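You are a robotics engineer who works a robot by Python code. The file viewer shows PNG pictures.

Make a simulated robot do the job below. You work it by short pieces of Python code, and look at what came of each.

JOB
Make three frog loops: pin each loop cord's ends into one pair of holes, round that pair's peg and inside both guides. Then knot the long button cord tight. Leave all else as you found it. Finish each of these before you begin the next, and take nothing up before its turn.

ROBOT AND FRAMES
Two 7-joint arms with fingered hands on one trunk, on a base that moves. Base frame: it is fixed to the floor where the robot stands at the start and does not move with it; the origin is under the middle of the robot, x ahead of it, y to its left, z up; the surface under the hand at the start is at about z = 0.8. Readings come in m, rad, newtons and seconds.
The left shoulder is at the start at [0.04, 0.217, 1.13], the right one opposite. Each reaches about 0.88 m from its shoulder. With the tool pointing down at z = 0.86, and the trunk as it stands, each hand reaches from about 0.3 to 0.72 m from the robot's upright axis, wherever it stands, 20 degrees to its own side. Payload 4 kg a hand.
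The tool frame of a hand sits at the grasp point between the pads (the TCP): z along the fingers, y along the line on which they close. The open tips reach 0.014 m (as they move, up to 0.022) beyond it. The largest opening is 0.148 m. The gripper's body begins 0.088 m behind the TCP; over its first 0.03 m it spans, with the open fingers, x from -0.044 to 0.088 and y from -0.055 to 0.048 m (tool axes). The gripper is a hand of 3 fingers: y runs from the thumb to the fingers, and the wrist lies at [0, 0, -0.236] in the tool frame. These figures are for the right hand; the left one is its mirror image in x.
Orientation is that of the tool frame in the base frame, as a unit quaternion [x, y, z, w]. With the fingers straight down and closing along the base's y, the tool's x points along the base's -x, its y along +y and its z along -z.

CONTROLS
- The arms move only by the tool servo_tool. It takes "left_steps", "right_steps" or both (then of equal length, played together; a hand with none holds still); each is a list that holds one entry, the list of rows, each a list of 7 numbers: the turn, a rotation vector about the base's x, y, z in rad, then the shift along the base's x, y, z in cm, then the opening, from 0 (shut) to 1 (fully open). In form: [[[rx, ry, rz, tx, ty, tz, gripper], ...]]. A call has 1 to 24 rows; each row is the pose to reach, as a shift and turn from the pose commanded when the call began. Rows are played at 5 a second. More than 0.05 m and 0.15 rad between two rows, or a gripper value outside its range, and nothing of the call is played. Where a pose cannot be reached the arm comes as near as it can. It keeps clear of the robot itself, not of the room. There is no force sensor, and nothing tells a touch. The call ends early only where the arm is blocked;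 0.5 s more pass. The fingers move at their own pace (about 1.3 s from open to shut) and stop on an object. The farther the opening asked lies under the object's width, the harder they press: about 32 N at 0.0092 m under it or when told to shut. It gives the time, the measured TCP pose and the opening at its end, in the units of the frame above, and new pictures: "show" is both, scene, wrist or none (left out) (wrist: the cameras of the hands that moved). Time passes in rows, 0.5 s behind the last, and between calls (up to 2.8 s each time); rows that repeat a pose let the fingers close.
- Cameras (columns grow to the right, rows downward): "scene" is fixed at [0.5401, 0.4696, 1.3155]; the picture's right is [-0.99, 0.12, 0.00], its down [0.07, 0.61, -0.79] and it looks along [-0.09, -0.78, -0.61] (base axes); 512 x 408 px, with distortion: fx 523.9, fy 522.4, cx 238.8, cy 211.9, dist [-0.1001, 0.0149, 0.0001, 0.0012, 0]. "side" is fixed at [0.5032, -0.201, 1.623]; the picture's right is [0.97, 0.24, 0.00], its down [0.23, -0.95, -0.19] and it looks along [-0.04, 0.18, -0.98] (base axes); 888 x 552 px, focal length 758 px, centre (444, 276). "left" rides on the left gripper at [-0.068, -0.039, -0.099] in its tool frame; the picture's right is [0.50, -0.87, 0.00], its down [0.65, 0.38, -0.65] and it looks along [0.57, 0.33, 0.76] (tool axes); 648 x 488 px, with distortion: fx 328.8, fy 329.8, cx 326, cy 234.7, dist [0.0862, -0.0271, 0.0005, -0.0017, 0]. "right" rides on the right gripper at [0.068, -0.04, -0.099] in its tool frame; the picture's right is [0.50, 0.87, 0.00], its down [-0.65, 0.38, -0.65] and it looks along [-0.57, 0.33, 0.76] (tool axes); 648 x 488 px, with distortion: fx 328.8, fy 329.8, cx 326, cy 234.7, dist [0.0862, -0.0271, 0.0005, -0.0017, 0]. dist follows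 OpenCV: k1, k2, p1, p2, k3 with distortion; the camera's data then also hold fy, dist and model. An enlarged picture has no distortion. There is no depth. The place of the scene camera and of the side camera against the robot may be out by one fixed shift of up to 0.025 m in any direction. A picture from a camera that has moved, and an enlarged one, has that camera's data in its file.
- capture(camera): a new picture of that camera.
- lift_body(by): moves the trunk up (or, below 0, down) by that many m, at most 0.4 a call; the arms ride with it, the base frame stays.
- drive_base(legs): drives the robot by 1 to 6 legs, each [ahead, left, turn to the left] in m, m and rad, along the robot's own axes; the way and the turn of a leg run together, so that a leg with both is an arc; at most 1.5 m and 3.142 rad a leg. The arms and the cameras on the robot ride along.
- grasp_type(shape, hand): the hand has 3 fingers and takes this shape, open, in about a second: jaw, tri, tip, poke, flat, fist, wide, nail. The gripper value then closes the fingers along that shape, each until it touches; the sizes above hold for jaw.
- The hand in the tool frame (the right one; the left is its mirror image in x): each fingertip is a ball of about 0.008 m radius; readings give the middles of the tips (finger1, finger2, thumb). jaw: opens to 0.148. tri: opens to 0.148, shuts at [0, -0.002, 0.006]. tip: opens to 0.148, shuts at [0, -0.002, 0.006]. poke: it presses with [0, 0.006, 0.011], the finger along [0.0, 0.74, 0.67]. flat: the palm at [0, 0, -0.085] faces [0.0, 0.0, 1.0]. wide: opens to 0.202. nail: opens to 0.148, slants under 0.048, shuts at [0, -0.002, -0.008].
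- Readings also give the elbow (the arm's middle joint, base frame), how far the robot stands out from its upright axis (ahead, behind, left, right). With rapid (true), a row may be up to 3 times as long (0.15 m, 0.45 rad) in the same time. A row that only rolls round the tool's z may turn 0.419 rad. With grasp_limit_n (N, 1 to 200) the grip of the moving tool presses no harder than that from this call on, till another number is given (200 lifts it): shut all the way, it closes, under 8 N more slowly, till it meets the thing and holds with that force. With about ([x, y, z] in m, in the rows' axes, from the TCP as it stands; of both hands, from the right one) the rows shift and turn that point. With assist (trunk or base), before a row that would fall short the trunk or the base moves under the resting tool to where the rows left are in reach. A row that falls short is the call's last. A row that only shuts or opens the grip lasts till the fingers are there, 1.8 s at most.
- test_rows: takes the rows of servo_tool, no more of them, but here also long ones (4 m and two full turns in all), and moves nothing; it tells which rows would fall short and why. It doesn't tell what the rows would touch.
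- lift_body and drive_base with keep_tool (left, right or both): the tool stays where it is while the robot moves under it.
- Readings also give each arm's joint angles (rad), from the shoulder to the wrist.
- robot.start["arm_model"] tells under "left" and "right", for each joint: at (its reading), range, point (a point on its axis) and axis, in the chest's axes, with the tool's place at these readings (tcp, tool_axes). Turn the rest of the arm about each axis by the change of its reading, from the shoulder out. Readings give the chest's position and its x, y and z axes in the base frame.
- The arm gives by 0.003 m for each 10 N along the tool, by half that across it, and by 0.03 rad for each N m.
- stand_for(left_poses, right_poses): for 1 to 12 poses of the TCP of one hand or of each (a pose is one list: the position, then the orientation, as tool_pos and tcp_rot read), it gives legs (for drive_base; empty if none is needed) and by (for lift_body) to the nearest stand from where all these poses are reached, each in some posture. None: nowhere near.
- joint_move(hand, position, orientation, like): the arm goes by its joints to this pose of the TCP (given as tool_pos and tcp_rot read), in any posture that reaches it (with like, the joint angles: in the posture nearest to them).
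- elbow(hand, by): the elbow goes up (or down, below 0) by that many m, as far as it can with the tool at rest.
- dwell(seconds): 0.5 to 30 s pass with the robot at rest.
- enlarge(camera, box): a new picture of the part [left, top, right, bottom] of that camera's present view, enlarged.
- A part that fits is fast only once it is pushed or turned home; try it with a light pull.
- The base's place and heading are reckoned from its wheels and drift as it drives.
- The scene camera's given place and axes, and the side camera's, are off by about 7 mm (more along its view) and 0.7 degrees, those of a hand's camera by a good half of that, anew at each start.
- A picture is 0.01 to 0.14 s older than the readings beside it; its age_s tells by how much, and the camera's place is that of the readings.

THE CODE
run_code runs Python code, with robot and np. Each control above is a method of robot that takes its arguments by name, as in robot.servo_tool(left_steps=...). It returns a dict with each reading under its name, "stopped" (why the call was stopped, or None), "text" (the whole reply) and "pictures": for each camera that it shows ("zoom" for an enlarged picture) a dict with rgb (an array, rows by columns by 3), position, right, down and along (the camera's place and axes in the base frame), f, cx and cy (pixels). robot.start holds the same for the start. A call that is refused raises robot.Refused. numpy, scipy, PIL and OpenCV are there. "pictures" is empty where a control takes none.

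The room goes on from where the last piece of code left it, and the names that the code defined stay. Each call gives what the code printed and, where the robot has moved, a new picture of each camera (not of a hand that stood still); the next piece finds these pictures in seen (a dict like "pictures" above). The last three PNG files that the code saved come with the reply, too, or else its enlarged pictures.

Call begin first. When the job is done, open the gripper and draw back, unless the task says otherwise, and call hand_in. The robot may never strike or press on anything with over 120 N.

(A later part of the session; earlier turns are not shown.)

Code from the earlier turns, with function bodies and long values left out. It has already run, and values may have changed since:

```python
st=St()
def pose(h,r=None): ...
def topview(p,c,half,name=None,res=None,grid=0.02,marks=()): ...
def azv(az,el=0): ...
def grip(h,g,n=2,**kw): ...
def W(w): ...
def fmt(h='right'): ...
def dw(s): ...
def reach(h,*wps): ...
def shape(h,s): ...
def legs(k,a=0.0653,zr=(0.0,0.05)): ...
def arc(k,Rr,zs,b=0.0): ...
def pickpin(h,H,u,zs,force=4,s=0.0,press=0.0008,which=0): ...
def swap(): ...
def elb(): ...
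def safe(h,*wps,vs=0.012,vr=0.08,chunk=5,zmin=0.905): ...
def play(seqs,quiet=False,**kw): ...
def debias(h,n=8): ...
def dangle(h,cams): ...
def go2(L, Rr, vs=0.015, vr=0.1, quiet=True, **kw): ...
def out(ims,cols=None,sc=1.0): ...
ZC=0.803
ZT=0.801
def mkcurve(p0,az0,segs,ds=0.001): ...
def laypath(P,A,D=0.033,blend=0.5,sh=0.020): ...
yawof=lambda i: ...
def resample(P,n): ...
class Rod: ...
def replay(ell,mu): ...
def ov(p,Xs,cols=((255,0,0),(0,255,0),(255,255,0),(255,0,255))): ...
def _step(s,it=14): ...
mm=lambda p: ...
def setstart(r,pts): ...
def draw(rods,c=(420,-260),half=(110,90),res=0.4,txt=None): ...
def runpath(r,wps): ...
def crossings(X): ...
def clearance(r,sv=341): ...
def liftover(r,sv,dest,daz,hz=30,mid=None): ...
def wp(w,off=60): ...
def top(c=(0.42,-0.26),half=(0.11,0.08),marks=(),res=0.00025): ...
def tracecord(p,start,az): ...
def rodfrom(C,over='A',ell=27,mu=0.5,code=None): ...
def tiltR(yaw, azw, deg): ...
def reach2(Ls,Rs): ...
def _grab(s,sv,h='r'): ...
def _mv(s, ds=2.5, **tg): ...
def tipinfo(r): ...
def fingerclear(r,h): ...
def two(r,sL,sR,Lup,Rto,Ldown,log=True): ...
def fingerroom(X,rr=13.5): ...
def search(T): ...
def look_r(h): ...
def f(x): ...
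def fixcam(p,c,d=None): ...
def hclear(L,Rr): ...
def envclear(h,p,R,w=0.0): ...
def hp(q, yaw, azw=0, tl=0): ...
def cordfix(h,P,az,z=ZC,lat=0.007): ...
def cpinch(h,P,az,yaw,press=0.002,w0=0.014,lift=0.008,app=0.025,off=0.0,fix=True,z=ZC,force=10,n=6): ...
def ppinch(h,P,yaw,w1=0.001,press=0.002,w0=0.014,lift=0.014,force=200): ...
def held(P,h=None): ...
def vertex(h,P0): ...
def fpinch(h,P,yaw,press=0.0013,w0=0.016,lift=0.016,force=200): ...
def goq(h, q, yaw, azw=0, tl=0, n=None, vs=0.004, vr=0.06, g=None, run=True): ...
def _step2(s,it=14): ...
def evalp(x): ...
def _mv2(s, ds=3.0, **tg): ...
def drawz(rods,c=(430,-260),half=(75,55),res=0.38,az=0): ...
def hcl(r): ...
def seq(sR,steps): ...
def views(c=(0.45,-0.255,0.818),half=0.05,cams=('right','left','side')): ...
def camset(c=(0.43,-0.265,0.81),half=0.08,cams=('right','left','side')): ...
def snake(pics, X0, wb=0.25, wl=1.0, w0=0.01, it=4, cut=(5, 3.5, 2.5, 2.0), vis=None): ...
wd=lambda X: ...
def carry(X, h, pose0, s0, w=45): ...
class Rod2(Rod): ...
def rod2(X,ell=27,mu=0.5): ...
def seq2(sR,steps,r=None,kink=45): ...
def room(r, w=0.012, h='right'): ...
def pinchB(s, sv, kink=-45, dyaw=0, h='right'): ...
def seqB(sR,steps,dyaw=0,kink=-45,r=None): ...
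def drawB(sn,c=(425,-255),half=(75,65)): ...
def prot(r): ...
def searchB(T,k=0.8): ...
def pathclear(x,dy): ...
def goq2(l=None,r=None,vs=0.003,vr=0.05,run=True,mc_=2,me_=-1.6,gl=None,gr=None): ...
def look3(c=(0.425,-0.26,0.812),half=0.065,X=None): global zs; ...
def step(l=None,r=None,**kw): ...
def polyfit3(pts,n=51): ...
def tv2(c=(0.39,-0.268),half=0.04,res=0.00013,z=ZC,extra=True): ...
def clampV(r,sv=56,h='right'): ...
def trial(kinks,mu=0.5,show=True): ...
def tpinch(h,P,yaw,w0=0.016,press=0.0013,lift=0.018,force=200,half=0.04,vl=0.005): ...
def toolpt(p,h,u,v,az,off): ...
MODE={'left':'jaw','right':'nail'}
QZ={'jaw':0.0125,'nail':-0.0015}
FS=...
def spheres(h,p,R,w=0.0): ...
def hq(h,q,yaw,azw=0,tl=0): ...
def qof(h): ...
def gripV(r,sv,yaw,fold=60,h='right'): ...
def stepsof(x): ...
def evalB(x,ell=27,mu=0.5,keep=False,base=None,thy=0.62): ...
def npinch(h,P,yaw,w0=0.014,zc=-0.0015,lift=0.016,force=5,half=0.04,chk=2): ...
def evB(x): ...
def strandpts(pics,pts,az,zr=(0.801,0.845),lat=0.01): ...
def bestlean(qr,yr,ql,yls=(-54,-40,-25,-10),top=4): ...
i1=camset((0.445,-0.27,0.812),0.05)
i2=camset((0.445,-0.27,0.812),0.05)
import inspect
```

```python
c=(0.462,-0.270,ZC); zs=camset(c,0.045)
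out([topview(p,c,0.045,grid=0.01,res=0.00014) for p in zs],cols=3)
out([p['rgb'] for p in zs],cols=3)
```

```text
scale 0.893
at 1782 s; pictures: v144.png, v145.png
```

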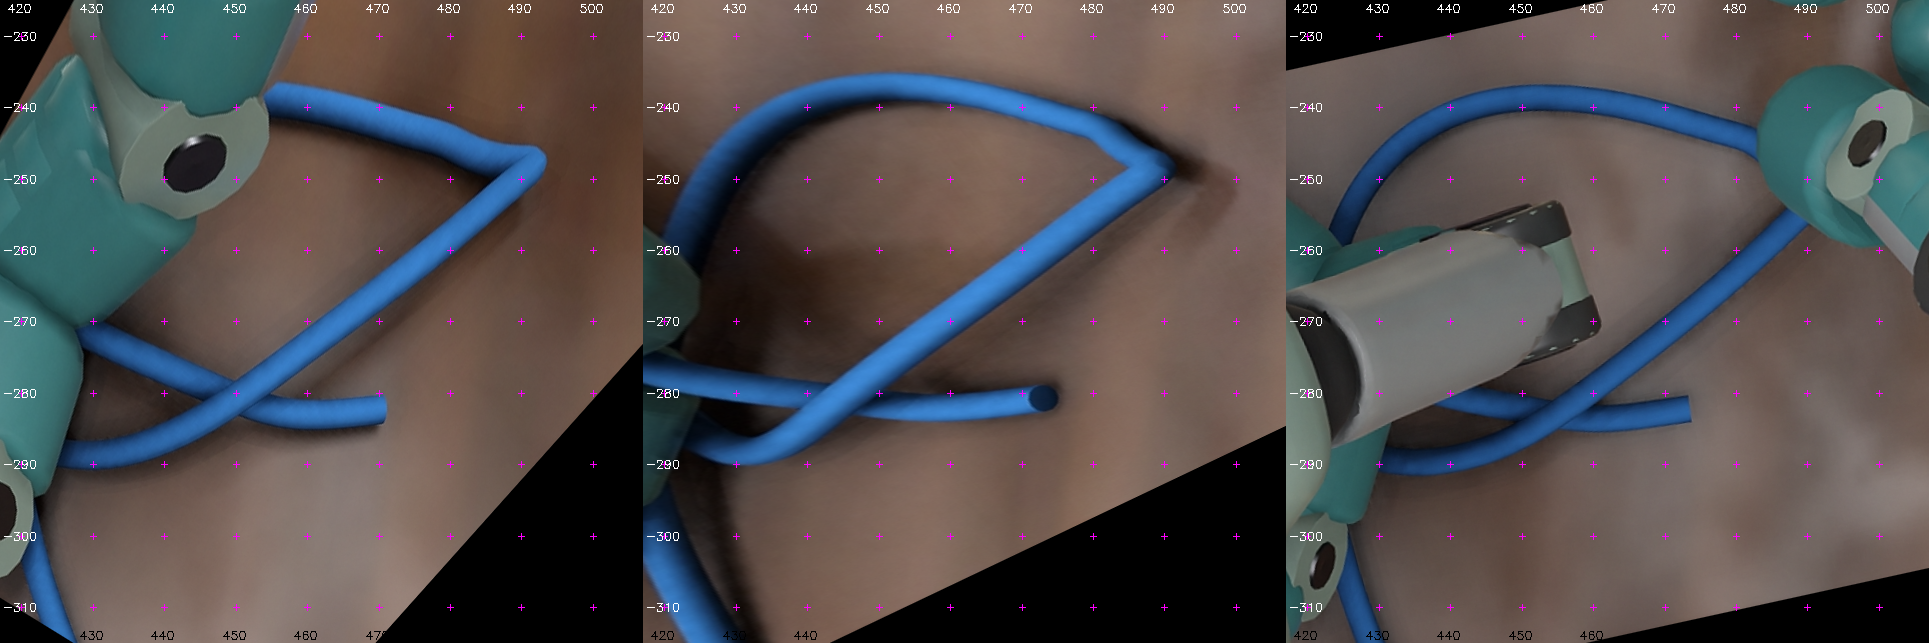

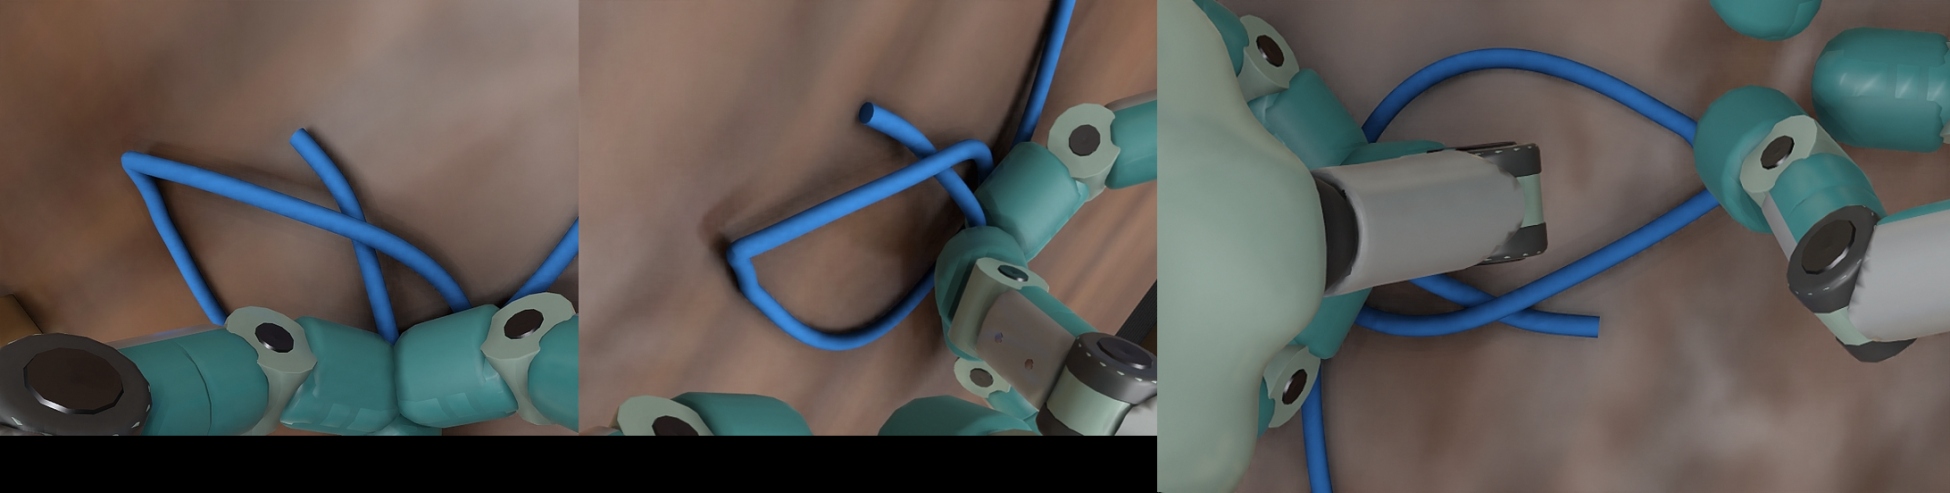

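```python
print(FS)
Rr=(*st.cmd['right'],0.0)
res=[]
for tl in (35,40,45,50,55):
  for azw in (-30,-20,-10,0,10,20):
    for base in (-90,150):
      yaw=azw+base
      t=np.radians(tl); cen=np.array([464,-282.5,8.5]); u=azv(azw)
      q=cen-u*(6.5*np.sin(t)+4*np.cos(t))-np.array([0,0,6.5*np.cos(t)-4*np.sin(t)])
      p,R=hq('left',q,yaw,azw,tl)
      res.append((hclear((p,R,0.0),Rr),hclear((p+u*0.002+[0,0,0.002],R,0.012),Rr),envclear('left',p,R,0.0),tl,azw,yaw,q.round(1)))
for r_ in res:
    if r_[0][0]>-3: print(r_)
```

```text
{'jaw': [(5, 6, 9), (14, -1, 10), (23, -9, 11), (32, -23, 11.5), (41, -38, 13), (39, -58, 13), (37, -78, 13), (35, -98, 14)], 'nail': [(7, -7.5, 8.5), (18, -11, 10), (30, -14.5, 10.5), (40, -29, 11.5), (50, -44, 13), (46, -62, 13), (41, -80, 13), (36, -98, 14)]}
((np.float64(-1.6), 4, 4), (np.float64(-1.5), 4, 5), (np.float64(0.4), 8), 35, 20, -70, array([ 457.4, -284.9,    5.5]))
((np.float64(-1.6), 20, 4), (np.float64(-1.5), 20, 5), (np.float64(0.4), 0), 35, 20, 170, array([ 457.4, -284.9,    5.5]))
((np.float64(-2.6), 4, 4), (np.float64(-1.1), 4, 4), (np.float64(0.5), 8), 40, 20, -70, array([ 457.2, -285. ,    6.1]))
((np.float64(-2.6), 20, 4), (np.float64(-1.1), 20, 4), (np.float64(0.5), 0), 40, 20, 170, array([ 457.2, -285. ,    6.1]))
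((np.float64(-2.9), 20, 4), (np.float64(-7.7), 18, 3), (np.float64(0.6), 0), 45, -30, 120, array([ 457.6, -278.8,    6.7]))
((np.float64(-2.8), 4, 4), (np.float64(-6.2), 2, 3), (np.float64(0.6), 8), 45, -20, -110, array([ 457. , -280. ,    6.7]))
((np.float64(-2.8), 20, 4), (np.float64(-6.2), 18, 3), (np.float64(0.6), 0), 45, -20, 130, array([ 457. , -280. ,    6.7]))
((np.float64(-2.8), 4, 4), (np.float64(-4.4), 2, 3), (np.float64(0.6), 8), 45, -10, -100, array([ 456.7, -281.2,    6.7]))
((np.float64(-2.8), 20, 4), (np.float64(-4.4), 18, 3), (np.float64(0.6), 0), 45, -10, 140, array([ 456.7, -281.2,    6.7]))
((np.float64(-2.7), 4, 4), (np.float64(-2.7), 3, 4), (np.float64(0.6), 8), 45, 0, -90, array([ 456.6, -282.5,    6.7]))
((np.float64(-2.7), 20, 4), (np.float64(-2.7), 19, 4), (np.float64(0.6), 0), 45, 0, 150, array([ 456.6, -282.5,    6.7]))
((np.float64(-2.5), 4, 4), (np.float64(-1.5), 4, 4), (np.float64(0.6), 8), 45, 10, -80, array([ 456.7, -283.8,    6.7]))
((np.float64(-2.5), 20, 4), (np.float64(-1.5), 20, 4), (np.float64(0.6), 0), 45, 10, 160, array([ 456.7, -283.8,    6.7]))
((np.float64(-2.4), 4, 4), (np.float64(-1.1), 4, 4), (np.float64(0.6), 8), 45, 20, -70, array([ 457. , -285. ,    6.7]))
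((np.float64(-2.4), 20, 4), (np.float64(-1.1), 20, 4), (np.float64(0.6), 0), 45, 20, 170, array([ 457. , -285. ,    6.7]))
((np.float64(0.1), 2, 2), (np.float64(-5.5), 2, 3), (np.float64(0.6), 8), 50, -30, -120, array([ 457.5, -278.7,    7.4]))
((np.float64(0.1), 18, 2), (np.float64(-5.5), 18, 3), (np.float64(0.6), 0), 50, -30, 120, array([ 457.5, -278.7,    7.4]))
((np.float64(0.5), 2, 2), (np.float64(-4.5), 2, 3), (np.float64(0.6), 8), 50, -20, -110, array([ 456.9, -279.9,    7.4]))
((np.float64(0.5), 18, 2), (np.float64(-4.5), 18, 3), (np.float64(0.6), 0), 50, -20, 130, array([ 456.9, -279.9,    7.4]))
((np.float64(1.0), 4, 4), (np.float64(-3.3), 2, 3), (np.float64(0.6), 8), 50, -10, -100, array([ 456.6, -281.2,    7.4]))
((np.float64(1.0), 20, 4), (np.float64(-3.3), 18, 3), (np.float64(0.6), 0), 50, -10, 140, array([ 456.6, -281.2,    7.4]))
((np.float64(0.4), 4, 4), (np.float64(-1.9), 2, 3), (np.float64(0.6), 8), 50, 0, -90, array([ 456.4, -282.5,    7.4]))
((np.float64(0.4), 20, 4), (np.float64(-1.9), 18, 3), (np.float64(0.6), 0), 50, 0, 150, array([ 456.4, -282.5,    7.4]))
((np.float64(-0.3), 4, 4), (np.float64(-1.1), 3, 4), (np.float64(0.6), 8), 50, 10, -80, array([ 456.6, -283.8,    7.4]))
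((np.float64(-0.3), 20, 4), (np.float64(-1.1), 19, 4), (np.float64(0.6), 0), 50, 10, 160, array([ 456.6, -283.8,    7.4]))
((np.float64(-1.0), 4, 4), (np.float64(-0.6), 3, 4), (np.float64(0.6), 8), 50, 20, -70, array([ 456.9, -285.1,    7.4]))
((np.float64(-1.0), 20, 4), (np.float64(-0.6), 19, 4), (np.float64(0.6), 0), 50, 20, 170, array([ 456.9, -285.1,    7.4]))
((np.float64(2.0), 2, 3), (np.float64(-2.9), 2, 3), (np.float64(-0.0), 18), 55, -30, -120, array([ 457.4, -278.7,    8. ]))
((np.float64(2.0), 18, 3), (np.float64(-2.9), 18, 3), (np.float64(-0.0), 2), 55, -30, 120, array([ 457.4, -278.7,    8. ]))
((np.float64(2.2), 2, 3), (np.float64(-2.4), 2, 3), (np.float64(-0.0), 18), 55, -20, -110, array([ 456.8, -279.9,    8. ]))
((np.float64(2.2), 18, 3), (np.float64(-2.4), 18, 3), (np.float64(-0.0), 2), 55, -20, 130, array([ 456.8, -279.9,    8. ]))
((np.float64(2.6), 2, 3), (np.float64(-1.6), 2, 3), (np.float64(-0.0), 18), 55, -10, -100, array([ 456.5, -281.2,    8. ]))
((np.float64(2.6), 18, 3), (np.float64(-1.6), 18, 3), (np.float64(-0.0), 2), 55, -10, 140, array([ 456.5, -281.2,    8. ]))
((np.float64(3.0), 2, 3), (np.float64(-0.8), 2, 3), (np.float64(-0.0), 18), 55, 0, -90, array([ 456.4, -282.5,    8. ]))
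((np.float64(3.0), 18, 3), (np.float64(-0.8), 18, 3), (np.float64(-0.0), 10), 55, 0, 150, array([ 456.4, -282.5,    8. ]))
((np.float64(2.8), 4, 4), (np.float64(0.2), 3, 4), (np.float64(-0.0), 18), 55, 10, -80, array([ 456.5, -283.8,    8. ]))
((np.float64(2.8), 20, 4), (np.float64(0.2), 19, 4), (np.float64(-0.0), 2), 55, 10, 160, array([ 456.5, -283.8,    8. ]))
((np.float64(1.3), 4, 4), (np.float64(-0.0), 3, 4), (np.float64(-0.0), 18), 55, 20, -70, array([ 456.8, -285.1,    8. ]))
((np.float64(1.3), 20, 4), (np.float64(-0.0), 19, 4), (np.float64(-0.0), 2), 55, 20, 170, array([ 456.8, -285.1,    8. ]))
at 1782 s; pictures: none, as the robot has not moved
```

```python
def qtwo(cen,azw,tl,w=0.0):
    t=np.radians(tl); u=azv(azw); r2=(8+w*500)/2
    return np.array(cen,float)-u*(6.5*np.sin(t)+r2*np.cos(t))-np.array([0,0,6.5*np.cos(t)-r2*np.sin(t)])
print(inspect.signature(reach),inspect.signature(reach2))
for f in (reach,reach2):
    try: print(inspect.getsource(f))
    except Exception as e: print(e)
print(st.r['left_elbow'],st.r.get('left_joint_angles',None), [k for k in st.r.keys()])
```

```text
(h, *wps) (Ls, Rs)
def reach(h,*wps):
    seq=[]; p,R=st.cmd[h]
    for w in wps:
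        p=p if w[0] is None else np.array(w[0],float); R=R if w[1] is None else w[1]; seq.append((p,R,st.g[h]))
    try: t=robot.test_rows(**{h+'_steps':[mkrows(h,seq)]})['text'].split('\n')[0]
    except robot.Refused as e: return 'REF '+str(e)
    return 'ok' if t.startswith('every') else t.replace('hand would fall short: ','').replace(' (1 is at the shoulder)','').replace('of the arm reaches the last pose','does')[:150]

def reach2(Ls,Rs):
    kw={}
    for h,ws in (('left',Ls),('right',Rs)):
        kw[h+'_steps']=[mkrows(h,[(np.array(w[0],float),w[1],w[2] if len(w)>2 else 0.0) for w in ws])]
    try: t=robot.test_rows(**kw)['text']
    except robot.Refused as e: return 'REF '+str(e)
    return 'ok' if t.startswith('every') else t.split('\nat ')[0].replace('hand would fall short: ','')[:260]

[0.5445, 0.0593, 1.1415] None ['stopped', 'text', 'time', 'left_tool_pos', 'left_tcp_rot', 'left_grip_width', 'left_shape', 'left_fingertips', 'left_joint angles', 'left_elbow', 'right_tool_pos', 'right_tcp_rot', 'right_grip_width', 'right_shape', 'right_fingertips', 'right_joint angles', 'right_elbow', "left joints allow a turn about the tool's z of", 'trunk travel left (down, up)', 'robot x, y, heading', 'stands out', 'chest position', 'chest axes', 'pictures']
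at 1782 s; pictures: none, as the robot has not moved
```

```python
for azw in (-10,0,10,20):
  for base in (-90,150):
    tl=52; yaw=azw+base; u=azv(azw)
    q=qtwo([465,-282.3,8.5],azw,tl)
    w0=hq('left',(500,-262,45),(-26+yaw)/2,(18+azw)/2,48)
    w1=hq('left',q+u*25+[0,0,25],yaw,azw,tl); w2=hq('left',q,yaw,azw,tl); w3=hq('left',q+azv(-25)*45,yaw,azw,tl)
    print(azw,yaw,q.round(1),hclear((*w2,0.0),Rr),reach('left',w0,w1,w2,w3))
```

```text
-10 -100 [ 457.5 -281.     7.7] (np.float64(2.0), 2, 3) left row 2, 3, 4 (row 2: the arm is stretched; short by 0.031 m and 0.541 rad; no clear posture reaches the last pose from here; it does with the base
-10 140 [ 457.5 -281.     7.7] (np.float64(2.0), 18, 3) left row 2, 3, 4 (row 2: the arm is stretched; short by 0.028 m and 1.274 rad; no clear posture reaches the last pose from here; it does with the base
0 -90 [ 457.4 -282.3    7.7] (np.float64(2.3), 4, 4) left row 2, 3, 4 (row 2: joint 7 at its end; short by 0.018 m and 0.332 rad; no clear posture reaches the last pose from here; it does with the base 0
0 150 [ 457.4 -282.3    7.7] (np.float64(2.3), 20, 4) left row 2, 3, 4 (row 2: joint 7 at its end; short by 0.013 m and 2.059 rad; no clear posture reaches the last pose from here; it does with the base 0
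10 -80 [ 457.5 -283.6    7.7] (np.float64(1.4), 4, 4) left row 4 (row 4: joint 7 at its end; short by 0.032 m and 0.0 rad; the last pose is in reach with the trunk moved by -0.15 m; with assist the robot 
10 160 [ 457.5 -283.6    7.7] (np.float64(1.4), 20, 4) left row 2, 3, 4 (row 2: joint 7 at its end; short by 0.011 m and 1.71 rad; the last pose is in reach with the trunk moved by -0.15 m; with assist the
20 -70 [ 457.9 -284.9    7.7] (np.float64(0.4), 4, 4) left row 4 (row 4: the arm is stretched; short by 0.006 m and 0.0 rad; the last pose is in reach with the trunk moved by -0.05 m; with assist the robo
20 170 [ 457.9 -284.9    7.7] (np.float64(0.4), 20, 4) left row 2, 3, 4 (row 2: joint 7 at its end; short by 0.01 m and 1.379 rad; the last pose is in reach with the trunk moved by -0.05 m; with assist the
at 1782 s; pictures: scene, side
```

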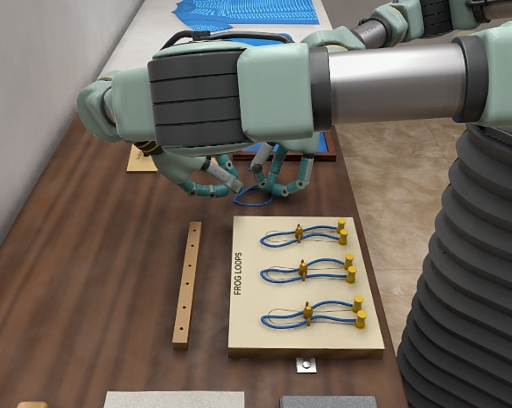

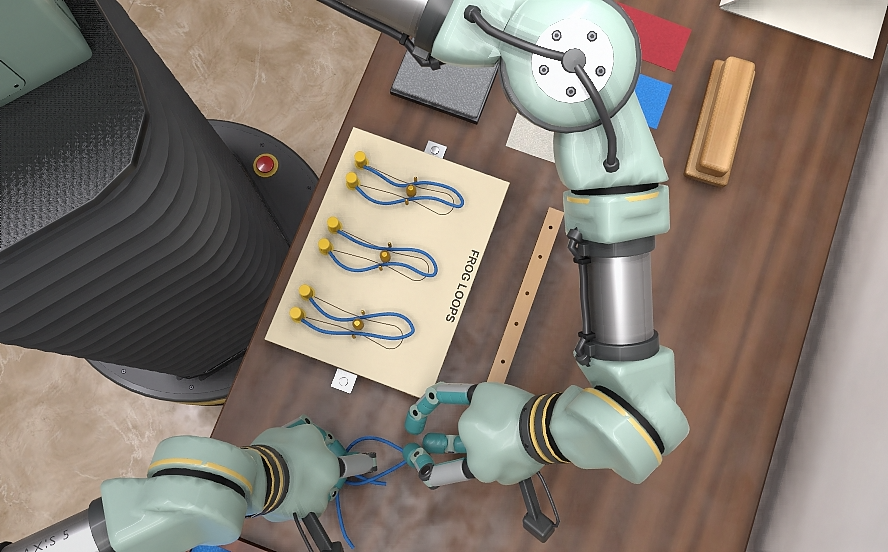

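```python
print((pose('left')[0]-st.cmd['left'][0])*1000)
AZ,TL,YW=15,52,-75
goq2(l=((497,-262,45),-55,17,48),vs=0.006,vr=0.08,gl=W(0.010))
q=qtwo([485,-283,20],AZ,TL,0.010); print(q)
goq2(l=(q,YW,AZ,TL),vs=0.005,vr=0.06)
robot.dwell(seconds=0.5); grip('left',W(0.010),n=2)
print((pose('left')[0]-st.cmd['left'][0])*1000,fmt('left'),st.r['left_joint angles'])
def tipsW(h):
    p,R=pose(h); return ((p+np.array(st.r[h+'_fingertips'])@R.T-[0,0,ZT])*1000).round(1)
print(tipsW('left'))
look3((0.465,-0.278,0.808),0.05)
```

```text
[ 2.4418 -0.2833 -0.3917]
n 7 hand clear 20.0 (1, 4) env {'left': 31.7} every row is in reach
{'left': [0.3, -0.7, 0.6]}
[ 476.187  -285.3614   21.1203]
n 8 hand clear 10.0 (2, 4) env {'left': 10.9} every row is in reach
{'left': [1.9, -0.6, 0.7]}
[ 1.9985 -0.588   0.884 ] r [13.2 13.8 12.9] z [6.  5.9 5.2] w 9.4 [1.309, 0.422, -1.834, 0.646, -1.141, 1.843, -2.658]
[[ 490.  -294.6   20.9]
 [ 484.6 -272.2   20.2]
 [ 476.2 -286.9   36.7]]
scale 0.893
at 1789 s; pictures: scene, left, side, v146.png
```

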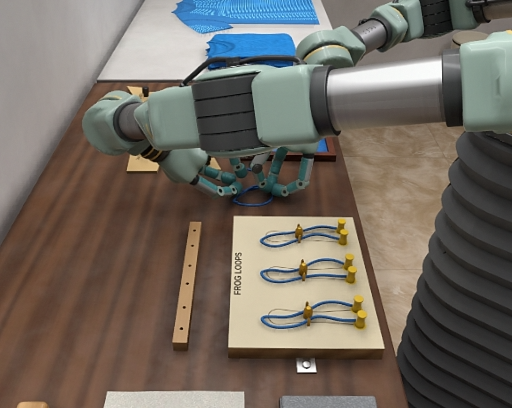

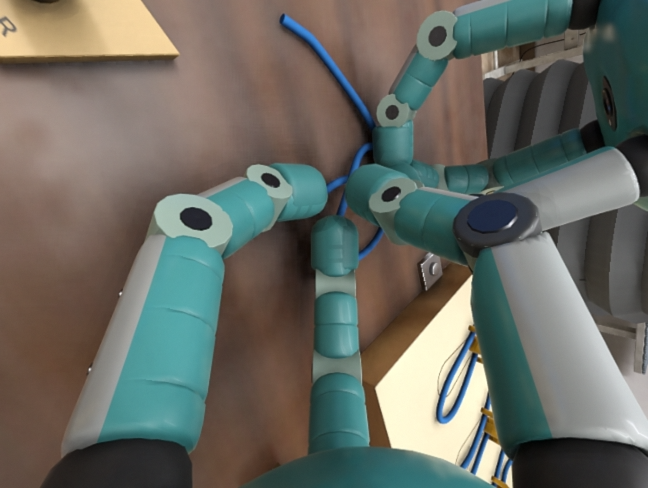

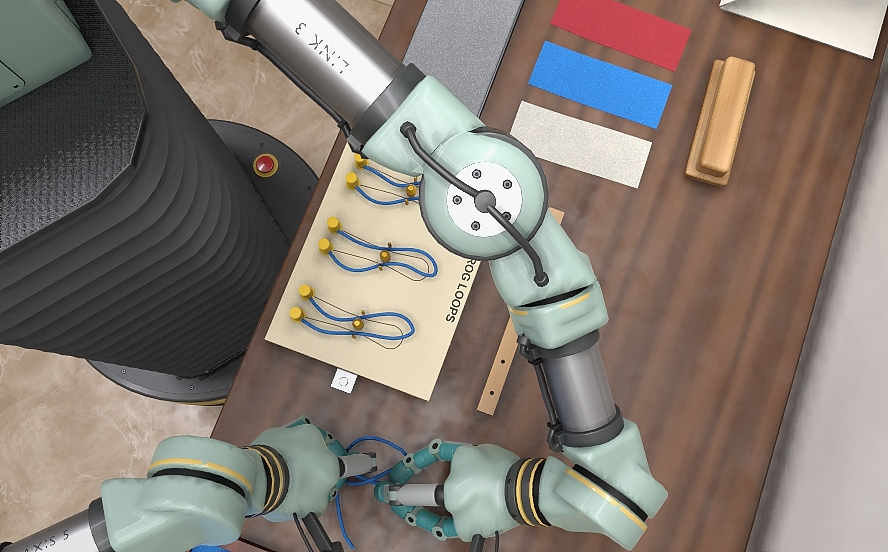

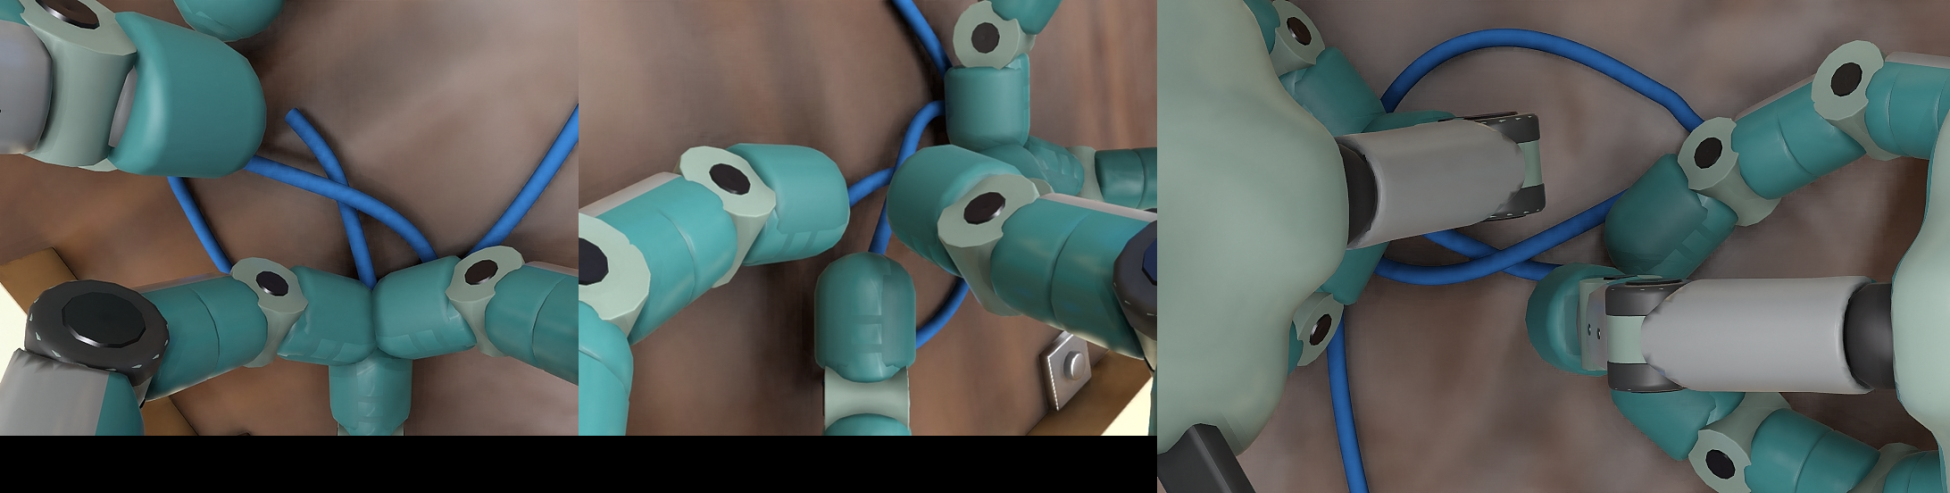

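```python
goq2(l=(qtwo([481,-282.5,9.3],AZ,TL,0.010),YW,AZ,TL),vs=0.003); print(tipsW('left'))
goq2(l=(qtwo([472,-281.5,9.3],AZ,TL,0.010),YW,AZ,TL),vs=0.002); print(tipsW('left'))
look3((0.465,-0.278,0.806),0.04)
```

```text
n 4 hand clear 8.5 (3, 4) env {'left': 0.2} every row is in reach
{'left': [1.0, -0.3, 0.3]}
[[ 485.  -293.8    9.6]
 [ 479.6 -271.4    8.9]
 [ 471.2 -286.1   25.4]]
n 5 hand clear 1.8 (3, 4) env {'left': 0.2} every row is in reach
Traceback (most recent call last):
  File "code256", line 2, in <module>
    goq2(l=(qtwo([472,-281.5,9.3],AZ,TL,0.010),YW,AZ,TL),vs=0.002); print(tipsW('left'))
    ~~~~^^^^^^^^^^^^^^^^^^^^^^^^^^^^^^^^^^^^^^^^^^^^^^^^^^^^^^^^^^
AssertionError
at 1790 s; pictures: scene, left, side
```

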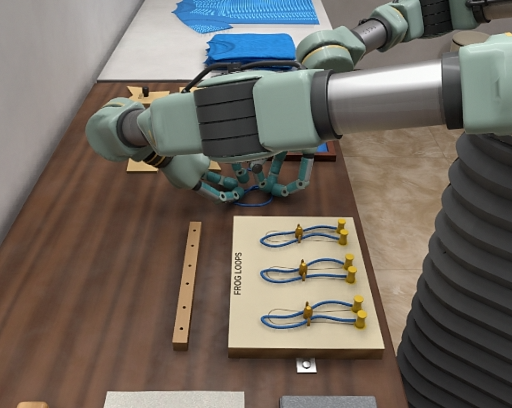

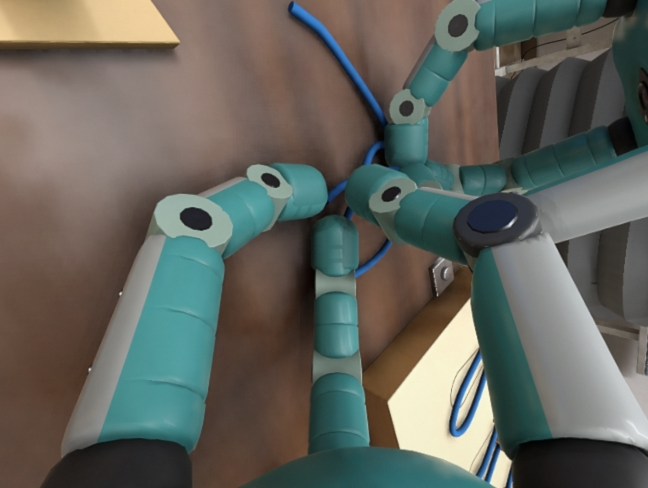

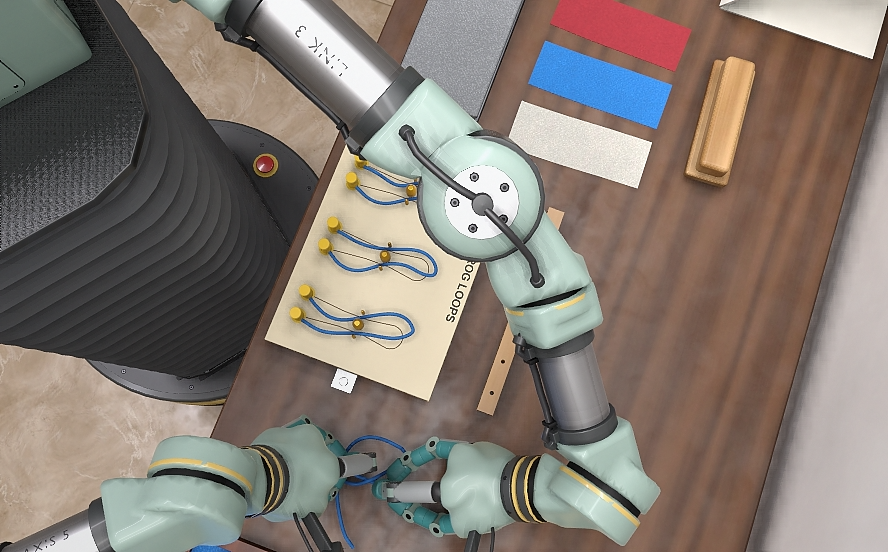

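```python
goq2(l=(qtwo([472,-281.8,9.3],AZ,TL,0.010),YW,AZ,TL),vs=0.002,mc_=0); print(tipsW('left'),(pose('right')[0]-st.cmd['right'][0])*1000)
look3((0.462,-0.278,0.806),0.04)
```

```text
n 5 hand clear 2.0 (3, 4) env {'left': 0.2} every row is in reach
{'left': [0.2, 0.4, -0.4]}
[[ 475.2 -292.4    8.9]
 [ 469.8 -270.     8.2]
 [ 461.3 -284.6   24.6]] [0.072  0.9078 2.2908]
scale 0.893
at 1792 s; pictures: scene, left, side, v147.png
```

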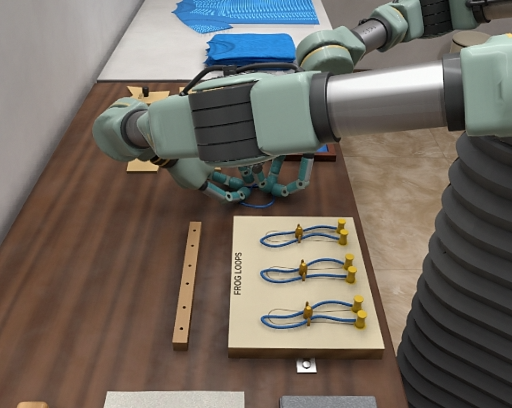

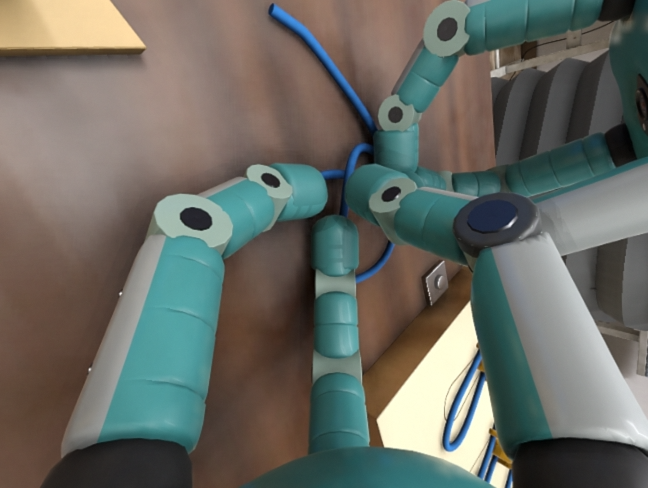

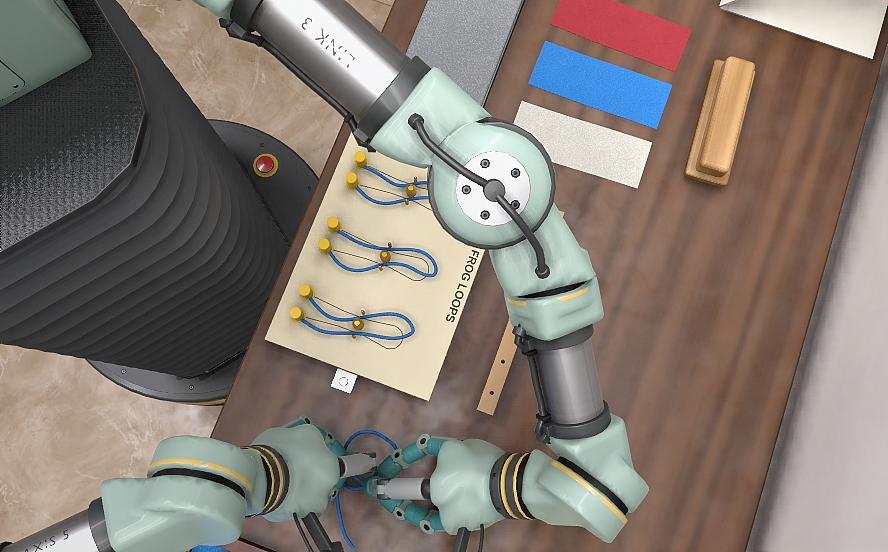

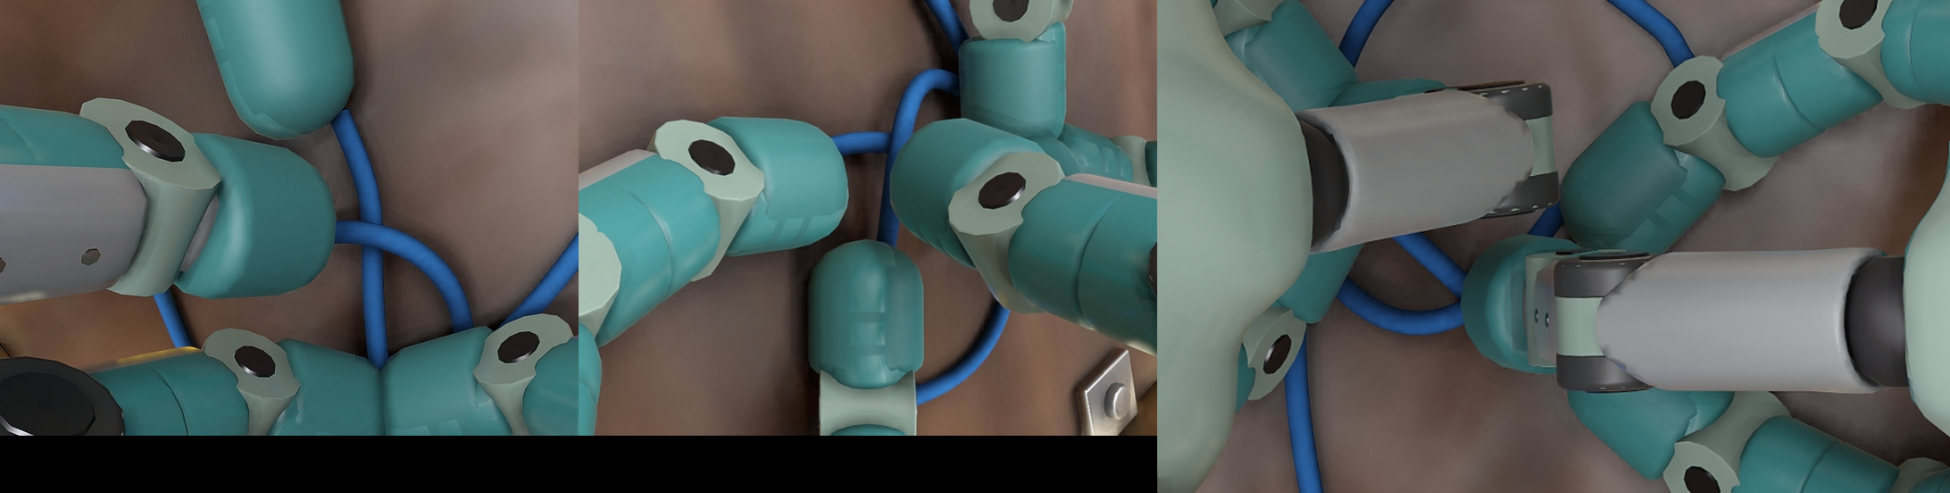

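```python
c=(0.455,-0.285,ZC); zs=camset(c,0.04)
T=tipsW('left')
out([topview(p,c,0.04,grid=0.01,res=0.000125,marks=[(t[0]/1000,t[1]/1000,0.0085) for t in T[:2]]) for p in zs],cols=3)
```

```text
at 1792 s; pictures: v148.png
```

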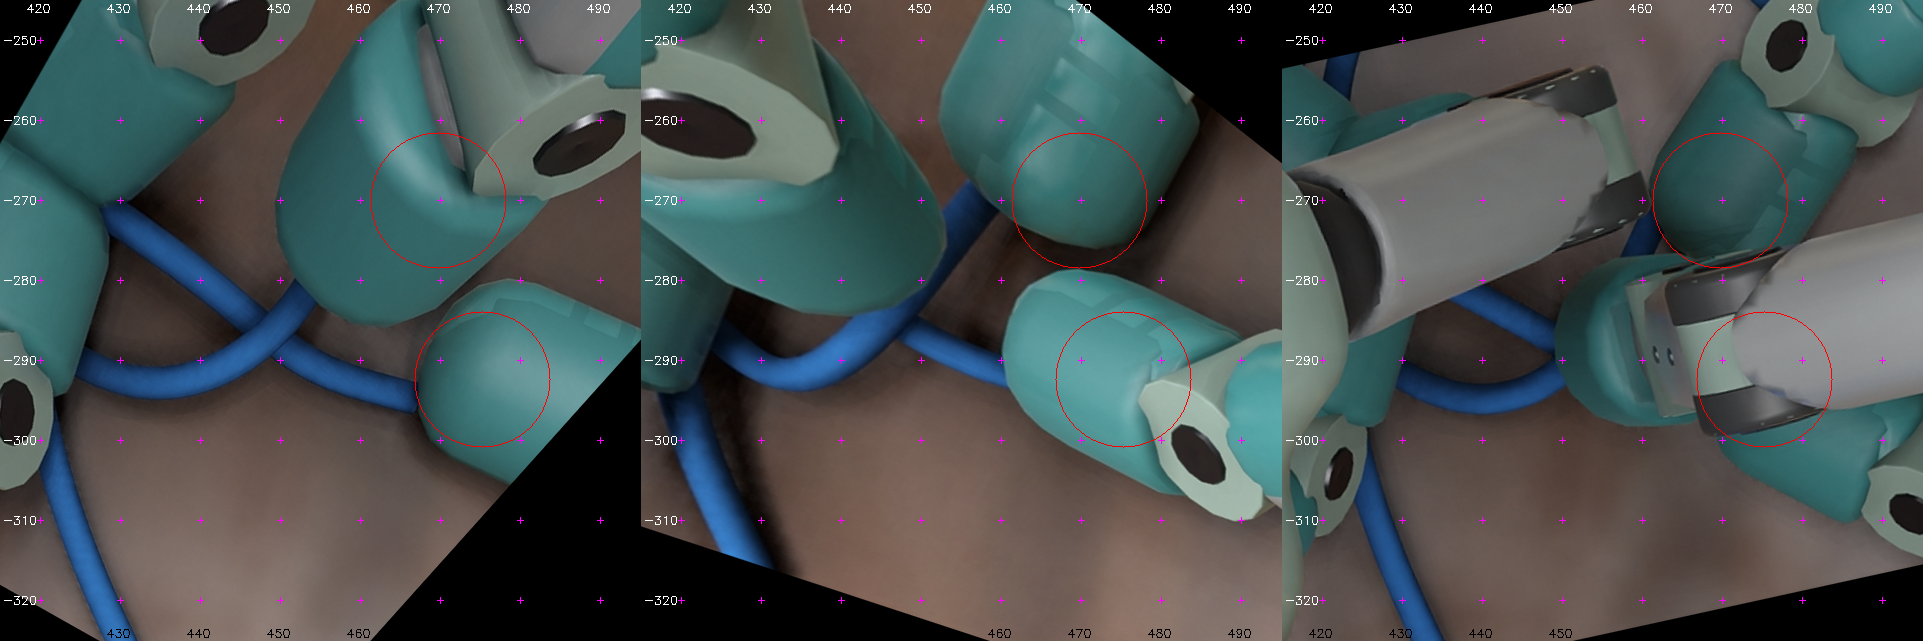

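```python
goq2(l=(qtwo([478,-282,9.8],AZ,TL,0.010),YW,AZ,TL),vs=0.002,mc_=0); print(tipsW('left'))
for azw,tl in ((10,46),(5,44),(0,42),(15,48),(0,38),(-10,36)):
    ws=[hq('left',qtwo([x,-294,9],azw,tl,0.01),azw-90,azw,tl) for x in (478,461)]
    print(azw,tl,hclear((*ws[1],0.01),Rr),reach('left',*ws))
c=(0.455,-0.285,ZC); zs=camset(c,0.04)
T=tipsW('left')
out([topview(p,c,0.04,grid=0.01,res=0.000125,marks=[(t[0]/1000,t[1]/1000,0.0085) for t in T[:2]]) for p in zs],cols=3)
```

```text
n 4 hand clear 2.9 (3, 4) env {'left': 0.3} every row is in reach
{'left': [0.4, 0.3, -0.8]}
[[ 481.4 -292.7    8.9]
 [ 476.  -270.2    8.3]
 [ 467.6 -285.    24.8]]
10 46 (np.float64(6.9), 4, 5) ok
5 44 (np.float64(5.8), 4, 5) ok
0 42 (np.float64(4.5), 4, 5) ok
15 48 (np.float64(7.8), 4, 5) ok
0 38 (np.float64(3.6), 4, 5) ok
-10 36 (np.float64(-1.5), 28, 28) ok
at 1793 s; pictures: scene, left, side, v149.png
```

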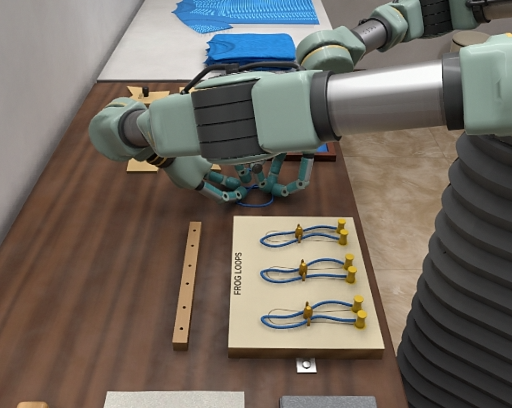

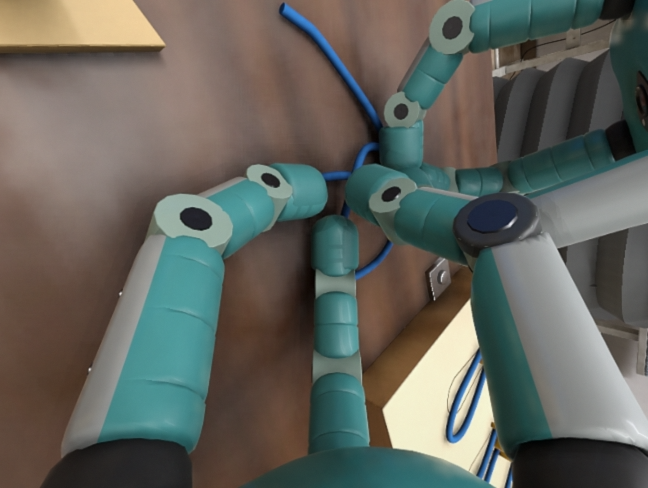

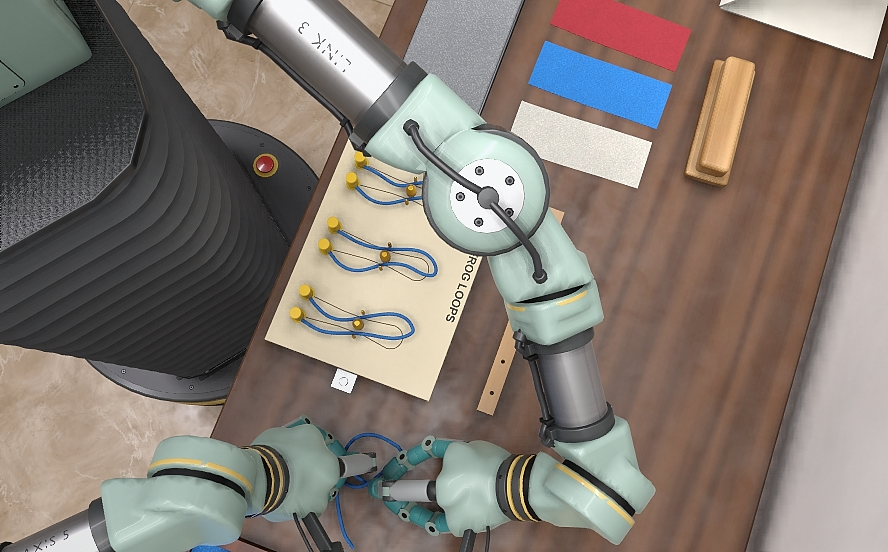

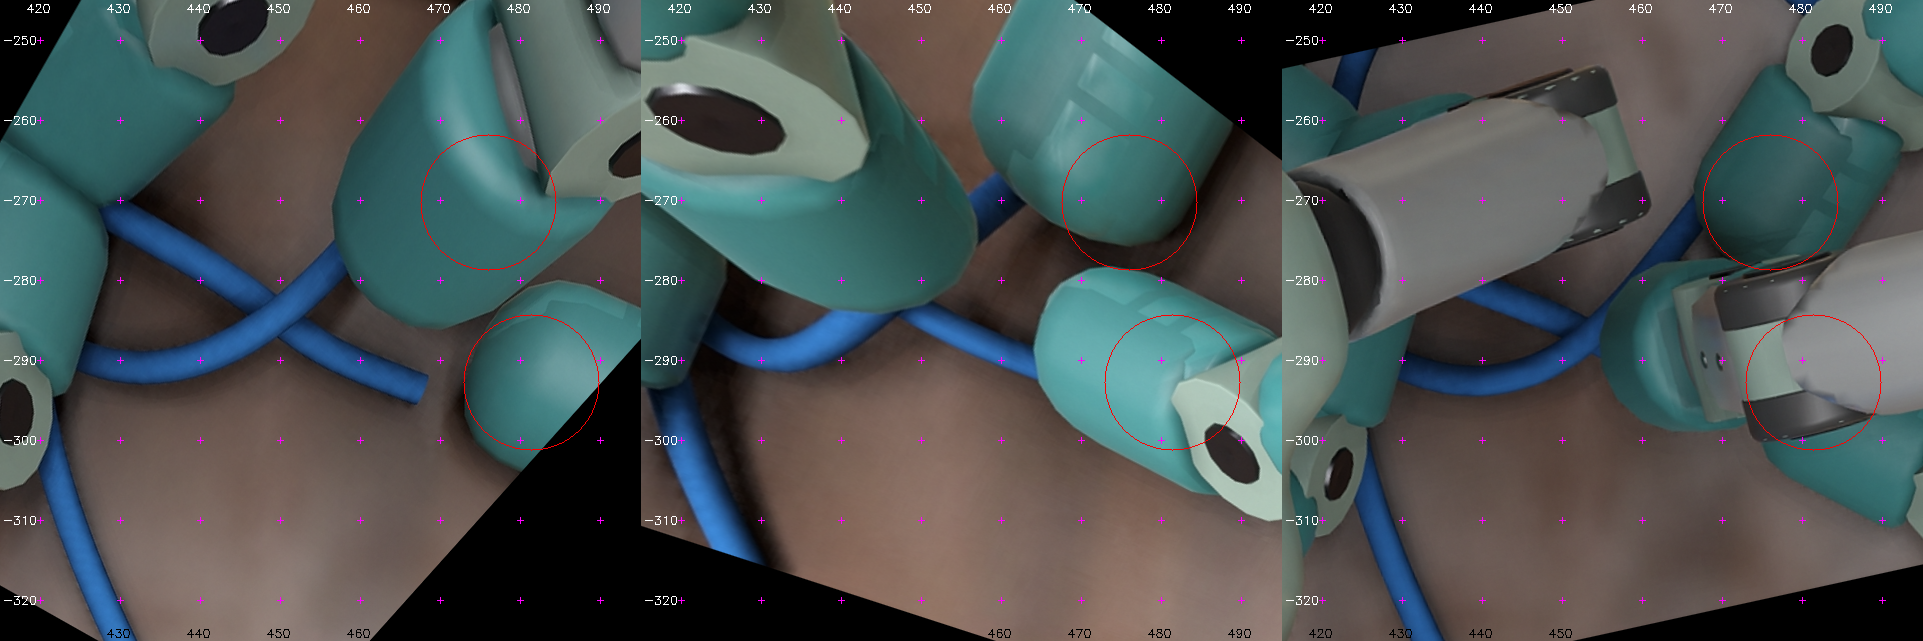

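```python
goq2(l=(qtwo([483,-284,10.3],AZ,TL,0.010),YW,AZ,TL),vs=0.002,mc_=0)
AZ,TL,YW=0,42,-90
goq2(l=(qtwo([479,-294,10.3],AZ,TL,0.010),YW,AZ,TL),vs=0.002,vr=0.04,mc_=0); print(tipsW('left'))
def tv3(c=(0.455,-0.285,ZC),half=0.04,hs=('left',),n=2):
    global zs
    zs=camset(c,half); M=[(t[0]/1000,t[1]/1000,0.0085) for h in hs for t in tipsW(h)[:n]]
    out([topview(p,c,half,grid=0.01,res=half/320,marks=M) for p in zs],cols=3)
tv3()
```

```text
n 3 hand clear 7.6 (3, 4) env {'left': 0.9} every row is in reach
{'left': [1.3, -1.0, 0.2]}
n 8 hand clear 10.0 (3, 4) env {'left': 1.2} every row is in reach
{'left': [0.2, -1.5, -0.3]}
[[ 479.3 -306.9   10. ]
 [ 479.9 -283.8    9.4]
 [ 465.4 -295.9   23.6]]
at 1797 s; pictures: scene, left, side, v150.png
```

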